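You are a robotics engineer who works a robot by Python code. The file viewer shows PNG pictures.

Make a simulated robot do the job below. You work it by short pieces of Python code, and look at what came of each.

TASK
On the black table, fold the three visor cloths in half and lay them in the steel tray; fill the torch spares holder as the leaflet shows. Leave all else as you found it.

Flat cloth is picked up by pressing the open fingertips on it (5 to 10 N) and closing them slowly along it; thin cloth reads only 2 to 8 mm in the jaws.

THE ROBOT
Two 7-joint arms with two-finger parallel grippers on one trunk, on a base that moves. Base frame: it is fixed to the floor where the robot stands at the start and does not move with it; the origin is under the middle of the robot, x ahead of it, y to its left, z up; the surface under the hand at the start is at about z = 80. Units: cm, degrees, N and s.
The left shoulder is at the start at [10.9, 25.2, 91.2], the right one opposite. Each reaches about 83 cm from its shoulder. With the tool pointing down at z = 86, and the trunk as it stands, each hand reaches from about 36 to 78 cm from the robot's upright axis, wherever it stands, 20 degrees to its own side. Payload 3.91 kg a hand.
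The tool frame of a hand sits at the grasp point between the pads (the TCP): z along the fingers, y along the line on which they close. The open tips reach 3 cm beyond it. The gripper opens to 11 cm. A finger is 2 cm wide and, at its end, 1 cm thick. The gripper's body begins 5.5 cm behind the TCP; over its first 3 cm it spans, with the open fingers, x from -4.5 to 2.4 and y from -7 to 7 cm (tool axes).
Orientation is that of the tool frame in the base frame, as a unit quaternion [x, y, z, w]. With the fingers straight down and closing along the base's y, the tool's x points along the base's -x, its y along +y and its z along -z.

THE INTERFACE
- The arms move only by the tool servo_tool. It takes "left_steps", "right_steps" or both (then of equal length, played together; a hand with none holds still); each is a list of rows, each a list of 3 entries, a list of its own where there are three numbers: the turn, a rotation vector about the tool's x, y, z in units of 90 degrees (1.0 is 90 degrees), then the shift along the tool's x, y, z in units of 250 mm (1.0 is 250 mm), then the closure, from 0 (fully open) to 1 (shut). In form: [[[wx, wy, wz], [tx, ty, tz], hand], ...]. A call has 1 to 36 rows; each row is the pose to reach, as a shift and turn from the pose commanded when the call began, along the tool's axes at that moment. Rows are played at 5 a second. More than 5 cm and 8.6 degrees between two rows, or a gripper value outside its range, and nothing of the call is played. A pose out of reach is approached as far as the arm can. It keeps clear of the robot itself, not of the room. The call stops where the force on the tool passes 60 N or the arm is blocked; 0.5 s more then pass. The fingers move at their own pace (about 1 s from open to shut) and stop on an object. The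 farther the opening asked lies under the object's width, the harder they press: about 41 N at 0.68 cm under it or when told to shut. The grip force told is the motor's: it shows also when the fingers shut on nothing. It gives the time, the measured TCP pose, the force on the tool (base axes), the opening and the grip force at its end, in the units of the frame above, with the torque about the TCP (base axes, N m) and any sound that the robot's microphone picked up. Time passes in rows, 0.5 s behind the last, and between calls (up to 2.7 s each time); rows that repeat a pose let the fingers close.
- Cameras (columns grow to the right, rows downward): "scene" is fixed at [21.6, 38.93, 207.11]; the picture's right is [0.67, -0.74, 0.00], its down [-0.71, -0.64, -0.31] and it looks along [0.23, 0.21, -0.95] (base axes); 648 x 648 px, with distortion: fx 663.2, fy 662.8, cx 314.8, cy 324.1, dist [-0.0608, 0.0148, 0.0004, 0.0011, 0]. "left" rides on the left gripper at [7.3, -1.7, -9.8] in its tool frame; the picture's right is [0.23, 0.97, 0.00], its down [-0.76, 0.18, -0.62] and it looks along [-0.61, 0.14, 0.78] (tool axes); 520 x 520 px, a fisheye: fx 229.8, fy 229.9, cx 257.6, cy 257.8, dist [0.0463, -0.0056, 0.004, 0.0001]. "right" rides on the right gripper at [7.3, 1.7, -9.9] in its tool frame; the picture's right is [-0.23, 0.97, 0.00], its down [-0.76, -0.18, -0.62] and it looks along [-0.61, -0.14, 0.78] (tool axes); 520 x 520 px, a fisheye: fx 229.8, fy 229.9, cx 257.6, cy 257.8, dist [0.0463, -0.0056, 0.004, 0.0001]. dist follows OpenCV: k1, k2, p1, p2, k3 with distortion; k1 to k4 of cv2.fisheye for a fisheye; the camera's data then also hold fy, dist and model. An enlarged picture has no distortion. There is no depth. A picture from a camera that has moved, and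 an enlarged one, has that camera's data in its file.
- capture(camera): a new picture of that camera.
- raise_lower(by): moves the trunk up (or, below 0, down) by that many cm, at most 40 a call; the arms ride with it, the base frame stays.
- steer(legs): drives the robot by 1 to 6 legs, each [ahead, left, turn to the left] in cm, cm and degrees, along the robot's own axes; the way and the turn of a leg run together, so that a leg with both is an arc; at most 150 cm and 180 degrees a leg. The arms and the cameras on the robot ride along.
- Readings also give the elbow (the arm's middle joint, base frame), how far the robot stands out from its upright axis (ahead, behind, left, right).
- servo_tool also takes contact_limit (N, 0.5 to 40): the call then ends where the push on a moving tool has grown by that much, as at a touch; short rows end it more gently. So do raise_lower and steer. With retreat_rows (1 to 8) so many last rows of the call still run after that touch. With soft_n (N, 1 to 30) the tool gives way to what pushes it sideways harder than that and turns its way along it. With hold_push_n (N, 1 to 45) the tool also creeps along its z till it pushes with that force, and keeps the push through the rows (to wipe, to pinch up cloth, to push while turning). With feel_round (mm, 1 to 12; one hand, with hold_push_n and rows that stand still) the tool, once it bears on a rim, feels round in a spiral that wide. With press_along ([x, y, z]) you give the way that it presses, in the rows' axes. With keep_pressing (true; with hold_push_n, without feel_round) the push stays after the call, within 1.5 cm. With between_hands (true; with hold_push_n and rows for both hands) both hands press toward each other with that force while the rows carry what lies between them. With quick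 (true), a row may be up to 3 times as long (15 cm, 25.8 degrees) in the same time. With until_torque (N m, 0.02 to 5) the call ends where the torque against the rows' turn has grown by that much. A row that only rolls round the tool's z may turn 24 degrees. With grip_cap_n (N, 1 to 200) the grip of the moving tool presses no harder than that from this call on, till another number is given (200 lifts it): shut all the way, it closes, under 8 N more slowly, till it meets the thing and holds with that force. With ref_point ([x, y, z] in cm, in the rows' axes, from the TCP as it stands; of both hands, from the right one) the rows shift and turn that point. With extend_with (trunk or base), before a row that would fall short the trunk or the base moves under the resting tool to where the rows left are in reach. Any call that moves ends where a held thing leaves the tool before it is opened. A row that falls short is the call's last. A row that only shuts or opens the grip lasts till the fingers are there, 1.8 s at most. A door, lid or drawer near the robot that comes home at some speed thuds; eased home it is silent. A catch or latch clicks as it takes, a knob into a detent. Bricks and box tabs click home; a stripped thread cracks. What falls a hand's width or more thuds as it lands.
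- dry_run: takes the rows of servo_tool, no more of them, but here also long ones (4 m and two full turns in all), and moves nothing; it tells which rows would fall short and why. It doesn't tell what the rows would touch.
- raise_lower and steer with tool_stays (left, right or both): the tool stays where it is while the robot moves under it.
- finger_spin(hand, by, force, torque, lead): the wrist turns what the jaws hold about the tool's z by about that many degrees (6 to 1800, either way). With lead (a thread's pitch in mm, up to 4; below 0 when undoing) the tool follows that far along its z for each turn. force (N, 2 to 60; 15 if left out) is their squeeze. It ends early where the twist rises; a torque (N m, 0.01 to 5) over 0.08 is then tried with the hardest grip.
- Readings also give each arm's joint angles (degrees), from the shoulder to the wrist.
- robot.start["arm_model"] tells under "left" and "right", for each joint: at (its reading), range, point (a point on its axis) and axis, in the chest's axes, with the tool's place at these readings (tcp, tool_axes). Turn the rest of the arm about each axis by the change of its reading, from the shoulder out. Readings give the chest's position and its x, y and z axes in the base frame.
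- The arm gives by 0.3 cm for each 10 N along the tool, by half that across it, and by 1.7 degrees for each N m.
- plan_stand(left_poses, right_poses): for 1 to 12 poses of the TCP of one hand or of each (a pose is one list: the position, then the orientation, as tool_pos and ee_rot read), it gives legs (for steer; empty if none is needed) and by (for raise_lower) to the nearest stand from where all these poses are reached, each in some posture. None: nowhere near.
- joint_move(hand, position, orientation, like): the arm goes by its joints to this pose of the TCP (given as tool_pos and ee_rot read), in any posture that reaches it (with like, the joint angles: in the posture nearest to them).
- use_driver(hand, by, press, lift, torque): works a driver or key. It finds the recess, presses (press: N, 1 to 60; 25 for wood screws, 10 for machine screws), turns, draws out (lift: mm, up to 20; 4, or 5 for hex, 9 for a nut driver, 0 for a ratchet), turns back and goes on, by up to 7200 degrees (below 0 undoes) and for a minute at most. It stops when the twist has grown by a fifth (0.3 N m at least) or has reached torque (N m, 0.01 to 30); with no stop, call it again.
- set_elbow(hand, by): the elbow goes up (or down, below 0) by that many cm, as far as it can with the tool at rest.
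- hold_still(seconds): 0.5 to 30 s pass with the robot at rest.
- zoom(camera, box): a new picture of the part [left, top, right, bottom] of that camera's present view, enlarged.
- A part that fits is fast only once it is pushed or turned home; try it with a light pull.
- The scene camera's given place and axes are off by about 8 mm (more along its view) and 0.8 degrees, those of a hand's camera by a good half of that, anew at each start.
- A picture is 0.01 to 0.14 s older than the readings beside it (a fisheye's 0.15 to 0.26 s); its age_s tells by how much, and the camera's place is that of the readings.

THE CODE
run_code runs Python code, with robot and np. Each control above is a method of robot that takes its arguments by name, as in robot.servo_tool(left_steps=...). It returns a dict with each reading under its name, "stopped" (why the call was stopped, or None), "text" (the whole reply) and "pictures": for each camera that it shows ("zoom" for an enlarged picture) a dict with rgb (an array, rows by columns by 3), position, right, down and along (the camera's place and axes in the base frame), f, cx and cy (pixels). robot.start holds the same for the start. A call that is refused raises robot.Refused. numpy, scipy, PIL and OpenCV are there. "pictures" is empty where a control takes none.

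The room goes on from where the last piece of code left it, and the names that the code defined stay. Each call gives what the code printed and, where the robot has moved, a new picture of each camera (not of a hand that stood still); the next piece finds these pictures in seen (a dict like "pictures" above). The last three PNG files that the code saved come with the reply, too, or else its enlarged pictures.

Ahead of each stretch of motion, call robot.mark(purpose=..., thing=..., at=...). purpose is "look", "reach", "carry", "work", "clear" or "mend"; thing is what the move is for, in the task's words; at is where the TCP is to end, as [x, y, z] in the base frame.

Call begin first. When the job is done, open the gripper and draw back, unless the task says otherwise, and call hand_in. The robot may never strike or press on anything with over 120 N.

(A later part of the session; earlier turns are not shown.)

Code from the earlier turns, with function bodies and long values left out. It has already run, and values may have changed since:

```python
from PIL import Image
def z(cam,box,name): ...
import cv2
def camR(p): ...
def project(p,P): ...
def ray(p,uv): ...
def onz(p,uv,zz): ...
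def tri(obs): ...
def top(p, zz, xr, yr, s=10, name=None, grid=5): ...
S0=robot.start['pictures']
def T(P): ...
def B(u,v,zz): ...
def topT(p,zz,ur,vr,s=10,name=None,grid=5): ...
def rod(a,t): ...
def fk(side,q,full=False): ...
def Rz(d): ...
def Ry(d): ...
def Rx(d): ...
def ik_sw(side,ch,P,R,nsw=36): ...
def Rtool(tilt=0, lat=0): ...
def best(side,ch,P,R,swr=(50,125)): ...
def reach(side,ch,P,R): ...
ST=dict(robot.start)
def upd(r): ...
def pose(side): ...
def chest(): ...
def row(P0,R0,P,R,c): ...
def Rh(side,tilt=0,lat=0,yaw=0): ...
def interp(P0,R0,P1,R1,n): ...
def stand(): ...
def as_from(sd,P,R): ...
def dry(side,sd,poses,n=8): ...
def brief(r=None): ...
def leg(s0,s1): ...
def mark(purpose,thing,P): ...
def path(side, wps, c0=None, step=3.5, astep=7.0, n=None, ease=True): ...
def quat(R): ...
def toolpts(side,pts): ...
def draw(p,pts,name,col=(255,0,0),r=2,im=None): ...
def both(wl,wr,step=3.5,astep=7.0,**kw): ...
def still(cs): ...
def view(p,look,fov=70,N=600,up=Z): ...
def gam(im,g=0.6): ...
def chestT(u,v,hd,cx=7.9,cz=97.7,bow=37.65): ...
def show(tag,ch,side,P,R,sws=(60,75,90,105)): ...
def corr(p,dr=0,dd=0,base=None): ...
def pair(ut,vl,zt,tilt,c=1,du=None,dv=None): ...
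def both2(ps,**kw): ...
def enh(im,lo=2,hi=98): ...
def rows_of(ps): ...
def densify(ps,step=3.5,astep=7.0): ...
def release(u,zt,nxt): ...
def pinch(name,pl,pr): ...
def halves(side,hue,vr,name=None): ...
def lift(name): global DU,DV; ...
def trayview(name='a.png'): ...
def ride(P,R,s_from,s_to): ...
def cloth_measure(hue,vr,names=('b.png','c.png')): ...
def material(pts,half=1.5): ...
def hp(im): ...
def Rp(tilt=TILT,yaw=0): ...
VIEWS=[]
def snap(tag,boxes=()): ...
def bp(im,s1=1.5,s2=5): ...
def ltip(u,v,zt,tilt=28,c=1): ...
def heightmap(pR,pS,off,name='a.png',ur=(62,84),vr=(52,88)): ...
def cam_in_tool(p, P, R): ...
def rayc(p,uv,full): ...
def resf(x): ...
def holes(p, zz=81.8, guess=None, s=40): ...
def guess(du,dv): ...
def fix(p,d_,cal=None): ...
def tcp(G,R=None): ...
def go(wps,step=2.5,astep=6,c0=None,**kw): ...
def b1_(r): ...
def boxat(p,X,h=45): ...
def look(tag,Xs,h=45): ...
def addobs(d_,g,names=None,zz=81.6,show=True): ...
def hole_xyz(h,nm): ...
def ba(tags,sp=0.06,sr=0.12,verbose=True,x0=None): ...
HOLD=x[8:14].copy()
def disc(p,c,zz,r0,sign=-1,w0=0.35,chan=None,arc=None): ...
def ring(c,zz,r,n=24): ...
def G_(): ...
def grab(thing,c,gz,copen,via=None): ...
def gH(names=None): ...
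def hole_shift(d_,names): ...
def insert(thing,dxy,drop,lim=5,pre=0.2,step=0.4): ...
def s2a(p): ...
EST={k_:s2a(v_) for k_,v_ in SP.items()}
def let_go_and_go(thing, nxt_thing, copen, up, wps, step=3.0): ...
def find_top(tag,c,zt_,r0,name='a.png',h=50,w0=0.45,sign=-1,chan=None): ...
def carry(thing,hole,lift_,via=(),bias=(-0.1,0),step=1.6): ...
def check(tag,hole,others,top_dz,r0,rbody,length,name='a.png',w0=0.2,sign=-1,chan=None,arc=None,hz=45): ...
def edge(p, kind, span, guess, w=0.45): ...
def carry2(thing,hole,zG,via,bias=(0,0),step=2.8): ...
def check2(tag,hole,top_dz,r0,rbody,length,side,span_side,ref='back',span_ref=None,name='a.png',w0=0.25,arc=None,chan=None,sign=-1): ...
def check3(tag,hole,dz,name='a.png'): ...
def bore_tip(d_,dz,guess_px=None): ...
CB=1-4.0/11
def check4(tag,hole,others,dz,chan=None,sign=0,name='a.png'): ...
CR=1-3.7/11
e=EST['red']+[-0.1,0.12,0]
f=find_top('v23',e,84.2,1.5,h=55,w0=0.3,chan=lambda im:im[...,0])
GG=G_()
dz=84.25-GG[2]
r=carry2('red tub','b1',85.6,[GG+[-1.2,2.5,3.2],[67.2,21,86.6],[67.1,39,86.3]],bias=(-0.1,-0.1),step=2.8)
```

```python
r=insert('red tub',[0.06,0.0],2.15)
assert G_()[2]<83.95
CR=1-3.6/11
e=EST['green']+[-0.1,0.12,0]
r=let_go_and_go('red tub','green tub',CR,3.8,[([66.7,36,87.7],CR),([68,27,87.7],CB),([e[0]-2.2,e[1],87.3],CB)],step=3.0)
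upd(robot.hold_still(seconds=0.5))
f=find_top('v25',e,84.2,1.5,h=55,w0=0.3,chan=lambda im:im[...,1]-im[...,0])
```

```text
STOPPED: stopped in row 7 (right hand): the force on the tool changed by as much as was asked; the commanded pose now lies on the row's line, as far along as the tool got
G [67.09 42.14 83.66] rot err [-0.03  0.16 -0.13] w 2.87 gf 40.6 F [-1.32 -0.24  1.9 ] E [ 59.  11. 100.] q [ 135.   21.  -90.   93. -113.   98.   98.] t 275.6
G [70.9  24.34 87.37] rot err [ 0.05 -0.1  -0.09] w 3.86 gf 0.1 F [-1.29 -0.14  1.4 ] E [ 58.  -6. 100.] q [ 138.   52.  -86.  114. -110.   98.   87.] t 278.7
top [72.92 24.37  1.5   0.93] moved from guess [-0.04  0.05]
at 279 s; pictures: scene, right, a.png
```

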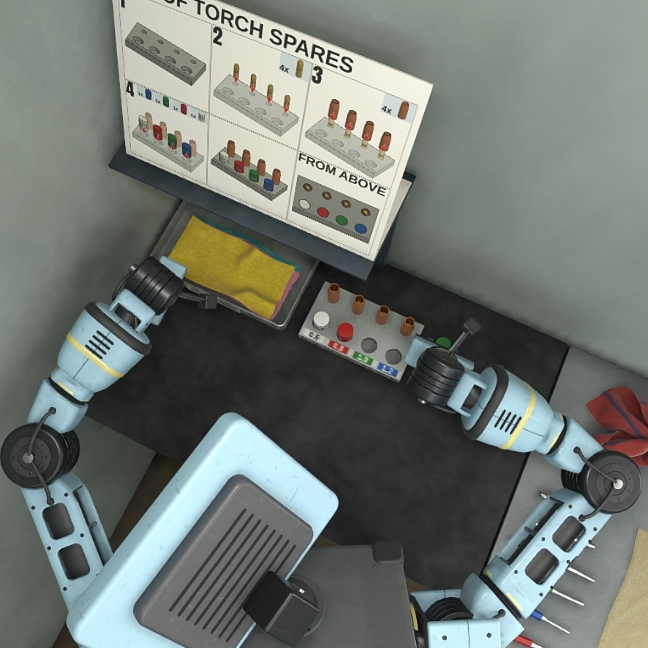

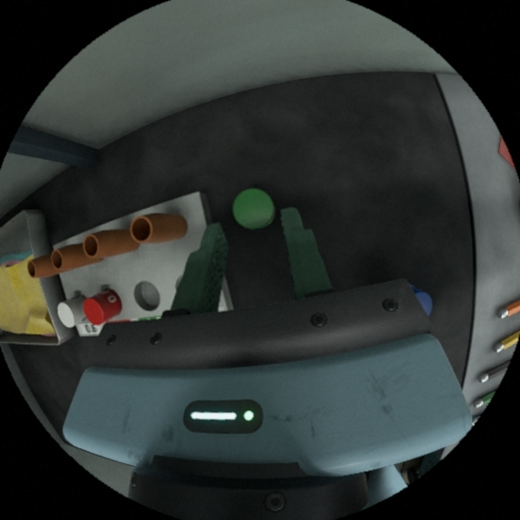

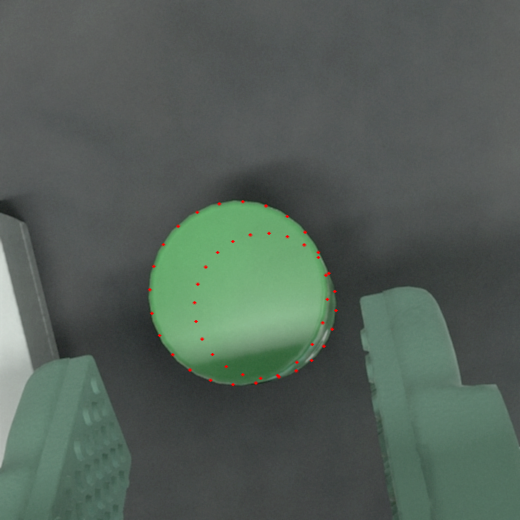

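```python
r=grab('green tub',f,83.25,CB); assert not r['stopped'] and 2.7<ST['right_grip_width']<3.15
GG=G_(); dz=84.2-GG[2]
r=carry2('green tub','b2',85.6,[GG+[-2.5,0.2,3.0],[67.9,26.5,86.5],[67.2,34,86.3]],bias=(-0.1,-0.08),step=2.2)
upd(robot.hold_still(seconds=0.5))
d,c,mv=check4('v26','b2',['b3'],dz,chan=lambda im:(im[...,1]-im[...,2])/(im.sum(2)+20),sign=-1)
```

```text
G [72.88 24.33 83.23] rot err [ 0.04 -0.13  0.39] w 2.87 gf 40.9 F [-1.   -0.23  1.6 ] E [59. -6. 99.] q [ 135.   52.  -89.  112. -114.   93.   86.] t 281.4
G [67.26 36.9  85.54] rot err [-0.18  0.04 -0.04] w 2.87 gf 41.0 F [-1.35 -0.34  1.3 ] E [ 60.   6. 101.] q [ 136.   30.  -88.  102. -111.  100.   98.] t 284.0
   b3 [-0.12  0.01] 1.64 0.99
top [67.32 36.96  1.49  0.93] G [67.26 36.88 85.56]
hole [67.18 37.02 81.49] move [-0.14  0.06]
at 284 s; pictures: scene, right, a.png
```

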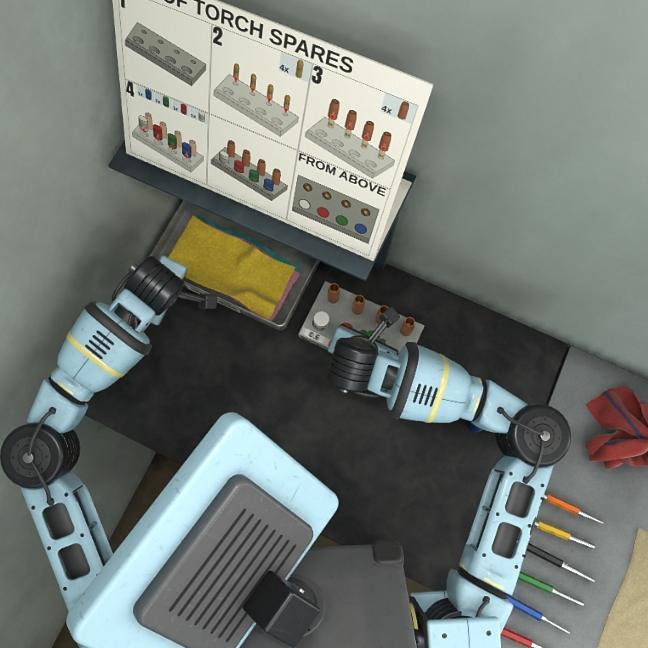

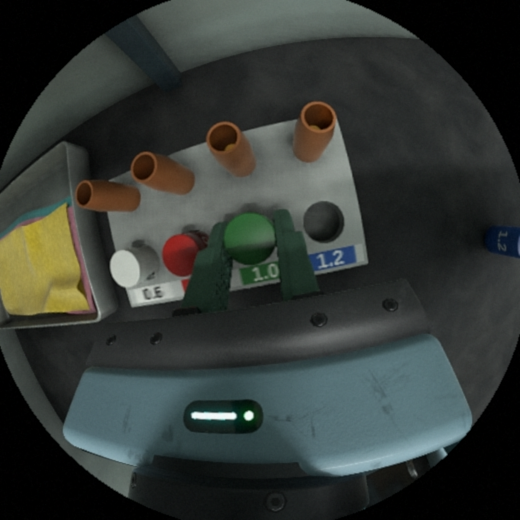

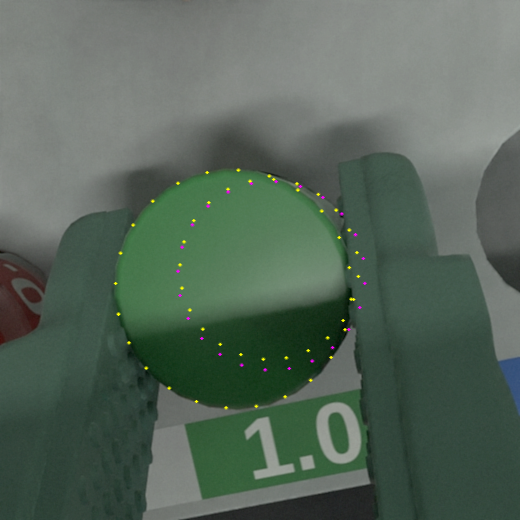

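```python
p=fix(d['z'][1],d); hb3=holes(p,81.5,gH(['b3']))['b3']; eR=edge(p,'right',(-8,-4),-18.73); print(hb3,hole_xyz(HOLD,'b3'),eR)
r=insert('green tub',[-0.13,0.06],2.15)
assert G_()[2]<83.95
e=EST['blue']+[-0.1,0.12,0]
r=let_go_and_go('green tub','blue tub',CR,3.8,[([66,31,87.7],CR),([e[0]-0.6,e[1]+3,87.5],CB),([e[0]-1.0,e[1],87.0],CB)],step=3.0)
upd(robot.hold_still(seconds=0.5))
f=find_top('v27',e,84.2,1.5,h=55,w0=0.3,chan=lambda im:im[...,2]-im[...,0])
```

```text
(np.float64(67.2679480359888), np.float64(31.782927225490596), np.float64(1.6421149648366942), np.float64(0.9861111111111112)) [67.39 31.77 81.49] (-18.72, 0.0, 30)
STOPPED: stopped in row 7 (right hand): the force on the tool changed by as much as was asked; the commanded pose now lies on the row's line, as far along as the tool got
G [67.17 36.99 83.7 ] rot err [ 0.06 -0.21 -0.21] w 2.87 gf 40.6 F [-0.77 -0.5   1.8 ] E [ 60.   6. 100.] q [ 134.   30.  -89.  103. -113.   99.   99.] t 286.8
G [61.37 12.03 87.13] rot err [-0.21  0.41 -0.18] w 3.86 gf 0.2 F [-0.88 -0.16  1.6 ] E [ 52. -18.  99.] q [ 144.   75.  -85.  141. -102.  102.   91.] t 290.2
top [62.51 12.24  1.5   0.97] moved from guess [0.09 0.14]
at 291 s; pictures: scene, right, a.png
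```

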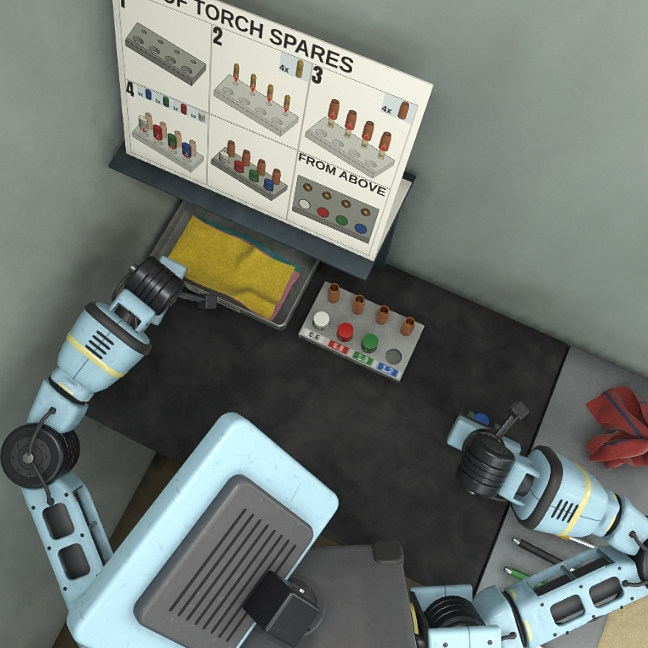

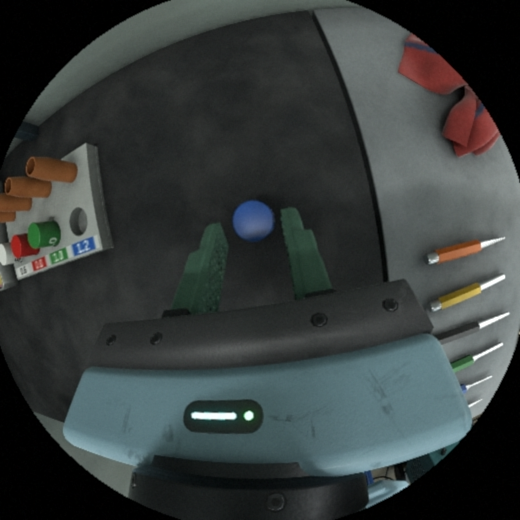

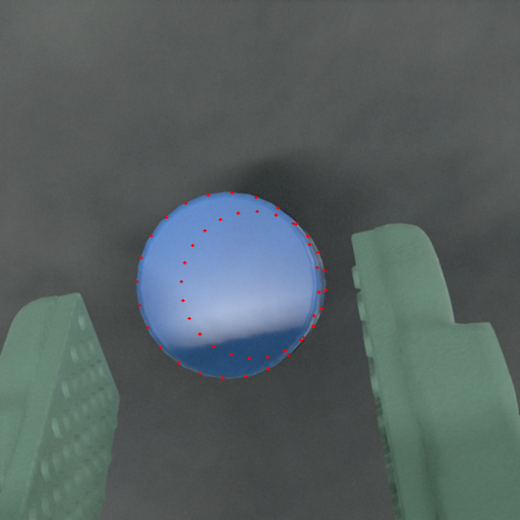

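```python
pv=[v_ for v_ in VIEWS if v_['tag']=='v26'][-1]; p=fix(pv['z'][1],pv); eF=edge(p,'front',(-18,-15),-9.7,0.6); print('front ref',eF,'hole shift then',hb3[0]-hole_xyz(HOLD,'b3')[0])
r=grab('blue tub',f,83.25,CB); assert not r['stopped'] and 2.7<ST['right_grip_width']<3.15
GG=G_(); dz=84.2-GG[2]
r=carry2('blue tub','b3',85.6,[GG+[0.6,2.5,3.1],[66.8,29,86.3]],bias=(-0.12,-0.03),step=2.6)
upd(robot.hold_still(seconds=0.5))
d=look('v28',[G_(),hole_xyz(HOLD,'b3')+[-2,-1,0],hole_xyz(HOLD,'b3')+[5.5,-1,0]],55)
p=fix(d['z'][0],d); G=G_(); c=disc(p,G[:2]+[0,0.04],G[2]+dz,1.5,w0=0.2,sign=-1,chan=lambda im:(im[...,2]-im[...,1])/(im.sum(2)+20))
e1=edge(fix(d['z'][1],d),'front',(-16.8,-14.6),-9.7,0.6); e2=edge(fix(d['z'][2],d),'right',(-3.5,0),-18.73); e3=edge(fix(d['z'][2],d),'back',(-18.5,-17.6),2.615)
print('top',c,'G',G,'front',e1,'right',e2,'back',e3)
H=hole_xyz(HOLD,'b3')+[e1[0]-eF[0]+hb3[0]-hole_xyz(HOLD,'b3')[0],e2[0]+18.73,0]; print('hole',H,'move',H[:2]-c[:2])
im=draw(p,ring(c,G[2]+dz,c[2])+ring(c,G[2]+dz-4.4,1.5),None,(255,255,0),1,gam(p['rgb'],0.7)); _=draw(p,ring(H,81.5,1.63),'a.png',(255,0,255),1,im)
```

```text
front ref (-9.9, 0.0, 14) hole shift then -0.12240829938582465
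G [62.54 12.27 83.32] rot err [-0.16  0.04  0.32] w 2.87 gf 41.3 F [-1.28 -0.46  2.4 ] E [ 51. -18.  98.] q [ 138.   76.  -88.  142. -110.   97.   91.] t 292.7
G [67.27 31.75 85.64] rot err [ 0.03 -0.46 -0.2 ] w 2.87 gf 40.9 F [-1.1 -0.2  1.4] E [ 60.   1. 101.] q [ 138.   39.  -90.  111. -110.   99.   98.] t 295.4
top [67.23 31.78  1.49  0.82] G [67.32 31.74 85.63] front (-9.49, 0.0, 30) right (-18.675, 0.0, 30) back (2.5, 0.0, 30)
hole [67.68 31.82 81.49] move [0.44 0.04]
at 296 s; pictures: scene, right, a.png
```

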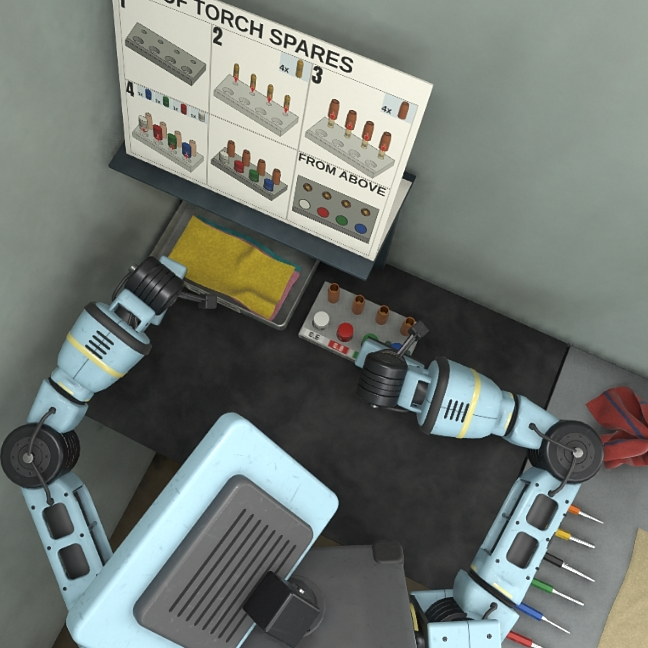

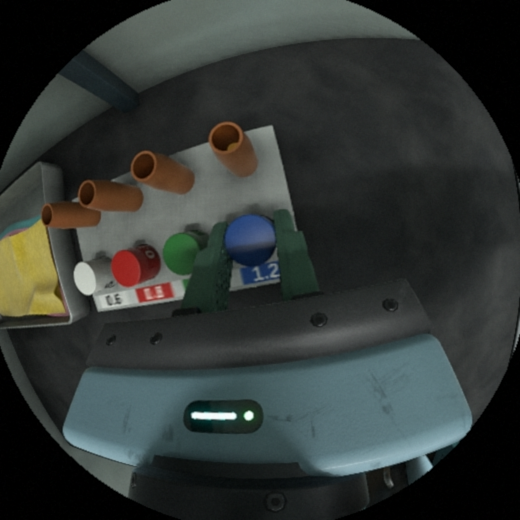

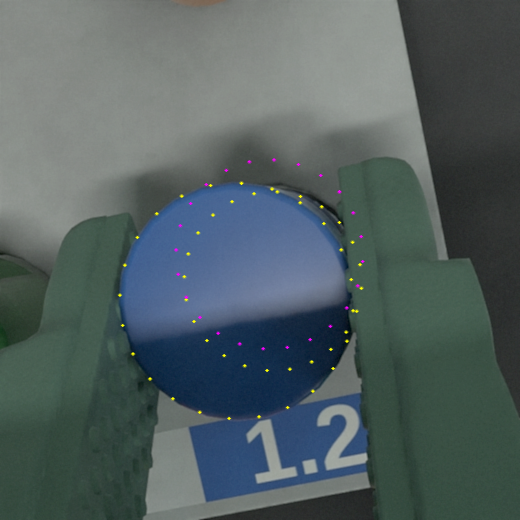

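```python
r=insert('blue tub',[0.04,0.04],2.2)
assert G_()[2]<84.0
P0,R0=pose('right'); G=G_()
rows=[row(P0,R0,P0,R0,CR)]+[row(P0,R0,tcp(G+d_),Rp(),c_) for d_,c_ in (([0,0,0.8],CR),([-0.2,0,2],CR),([-0.7,0,3.8],CR),([-2,-0.3,5.8],0.55),([-4,-0.8,7.3],0.35),([-6.5,-1.5,8.4],0.15),([-8.5,-2,9],0.0),([-9.3,-2.2,9.2],0.0))]
Pl,Rl=pose('left'); rl=[row(Pl,Rl,Pl,Rl,0.7-0.7*i/8) for i in range(9)]
t=robot.dry_run(right_steps=rows)['text']; assert t.startswith('every'),t
mark('clear','blue tub',tcp(G+[-9.3,-2.2,9.2]))
r=upd(robot.servo_tool(right_steps=rows,left_steps=rl)); brief(r)
upd(robot.hold_still(seconds=1))
a=robot.zoom(camera='scene',box=[290,260,440,410])['pictures']['zoom']; Image.fromarray(a['rgb']).save('a.png')
pf=robot.capture(camera='right')['pictures']['right']; b=robot.zoom(camera='right',box=boxat(pf,[70,40,83],105))['pictures']['zoom']; Image.fromarray(gam(b['rgb'],0.75)).resize((900,900),Image.BICUBIC).save('b.png')
c_=robot.zoom(camera='scene',box=[135,180,335,340])['pictures']['zoom']; Image.fromarray(gam(c_['rgb'],0.8)).save('c.png')
```

```text
STOPPED: stopped in row 7 (right hand): the force on the tool changed by as much as was asked; the commanded pose now lies on the row's line, as far along as the tool got
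G [67.37 31.78 83.81] rot err [ 0.16 -0.34 -0.18] w 2.87 gf 41.5 F [-0.96 -0.45  2.3 ] E [ 60.   1. 100.] q [ 137.   39.  -91.  112. -112.   97.   99.] t 298.1
left P [57. 74. 92.] z [ 0.17  0.26 -0.95] y [-0.98  0.   -0.18] w 10.99 gf 0.1 F [-0.22 -0.04 -0.1 ] E [ 23.8  73.4 104.3] q [143.0, 25.8, -91.8, 67.4, 84.0, -93.3, 103.0]
right P [57.13 29.59 94.51] z [ 0.5   0.   -0.86] y [ 0. -1.  0.] w 10.99 gf 0.1 F [-0.81 -0.28  1.6 ] E [ 58.4   1.  107. ] q [149.8, 37.8, -85.5, 123.3, -93.7, 107.2, 110.2]
stand [ 6.7 21.5 28.9] chest [13.55 25.73 97.42] t 300.5 out [76.0, 32.0, 44.0, 50.0]
at 302 s; pictures: scene, right, left, a.png, b.png, c.png
```

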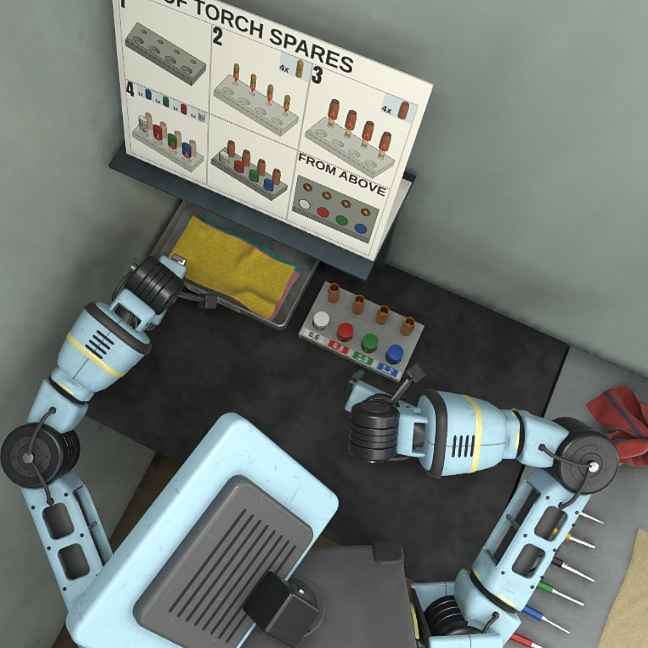

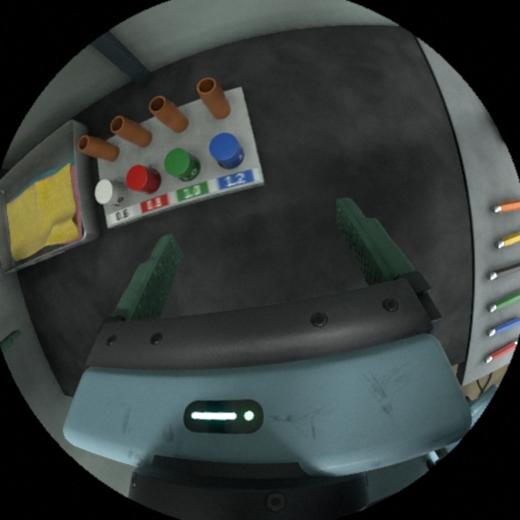

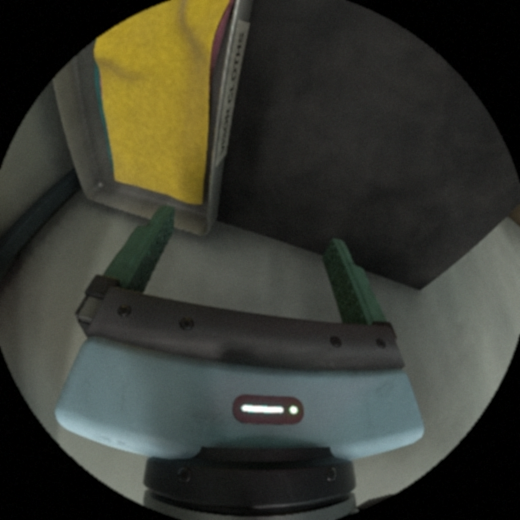

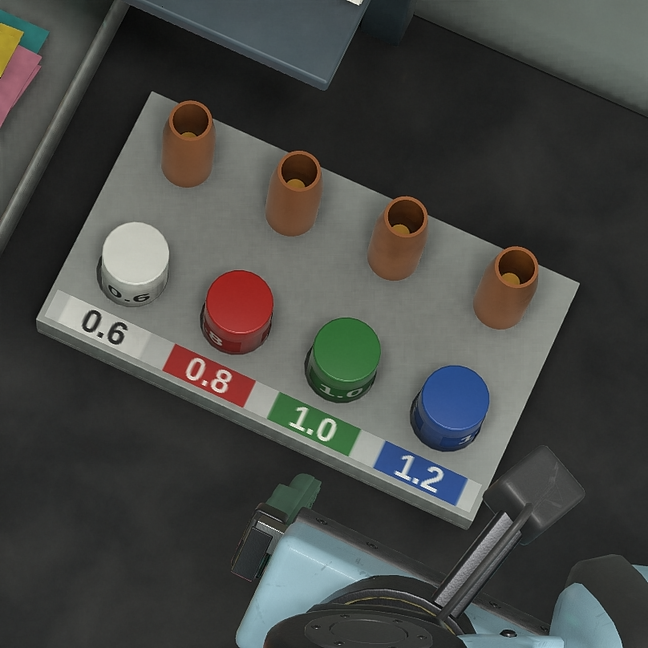

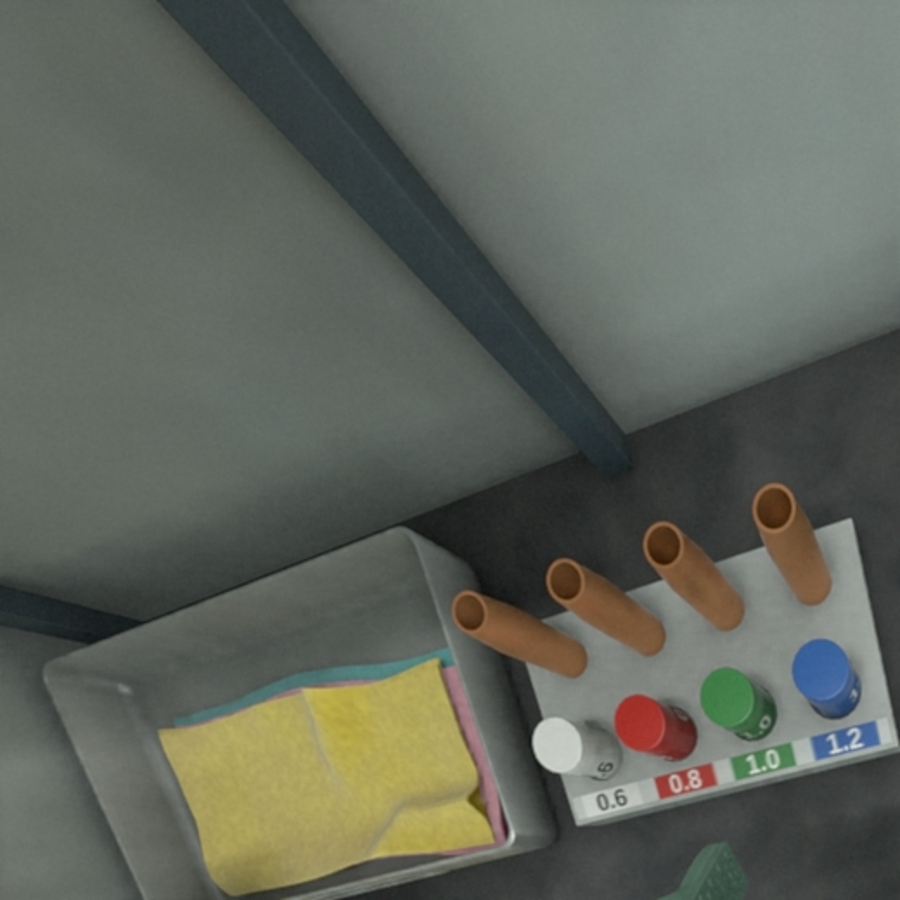

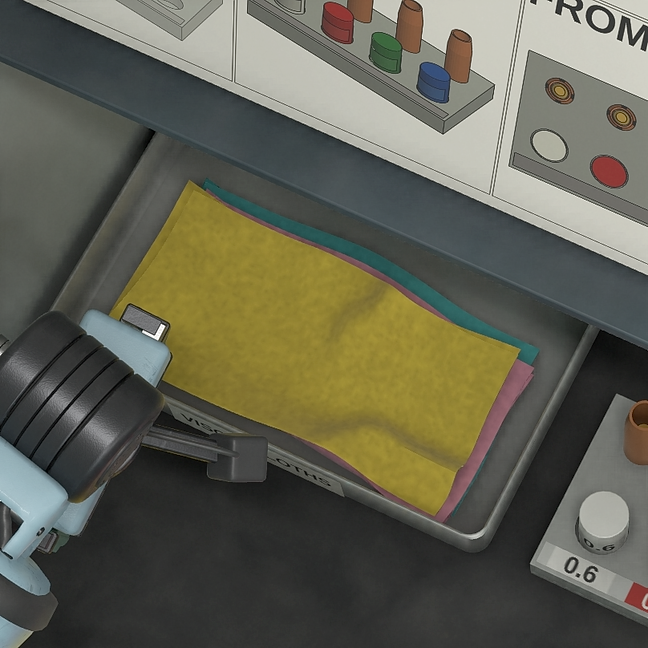

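```python
now=robot.capture(camera='scene')['pictures']['scene']
df=np.abs(now['rgb'].astype(int)-S0['scene']['rgb'].astype(int)).max(2)
Image.fromarray(np.hstack([now['rgb'],np.repeat(np.clip(df*3,0,255).astype(np.uint8)[...,None],3,2)])).save('a.png')
pf=robot.capture(camera='right')['pictures']['right']
b=robot.zoom(camera='right',box=[20,160,120,270])['pictures']['zoom']; s_=robot.zoom(camera='scene',box=[225,255,325,335])['pictures']['zoom']
Image.fromarray(np.hstack([enh(b['rgb']),enh(cv2.resize(s_['rgb'],(520,520)))])).save('b.png')
Image.fromarray(np.hstack([topT(S0['right'],80.5,(28,88),(-22,6),12,None,0),topT(pf,80.5,(28,88),(-22,6),12,None,0)])).save('c.png')
```

```text
at 302 s; pictures: a.png, b.png, c.png
```

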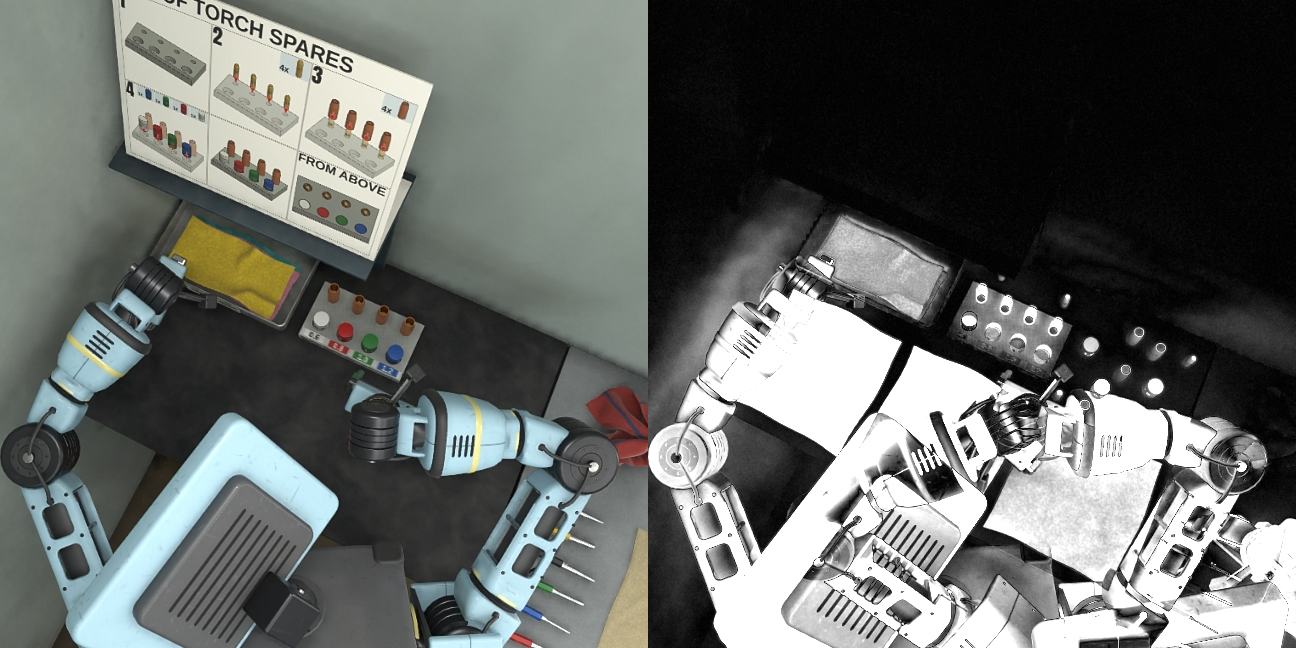

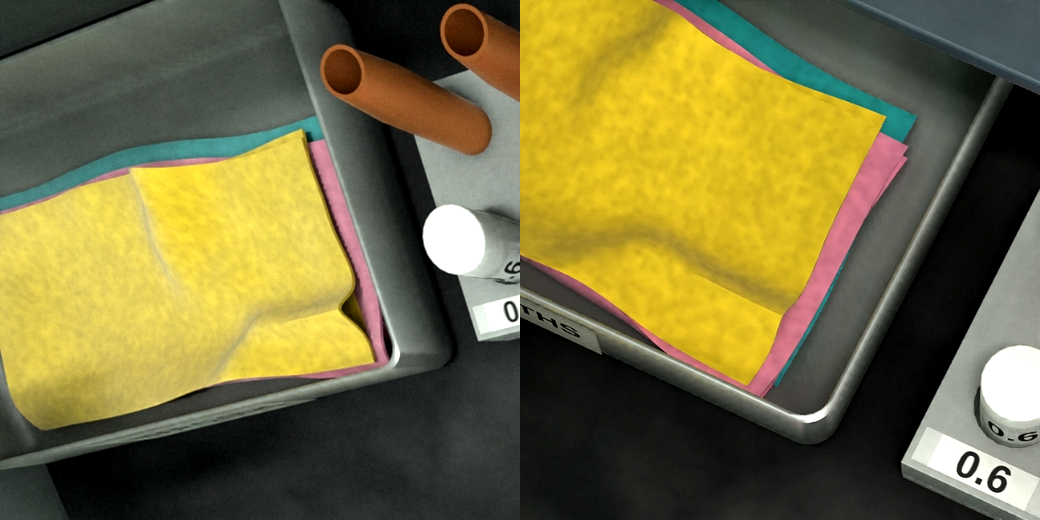

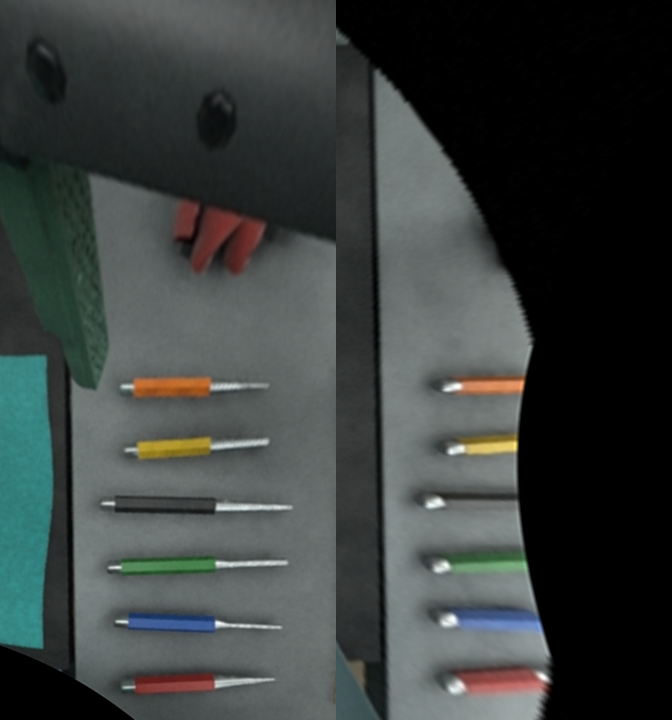

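Request:
hand_in()

```text
Handed in.
```

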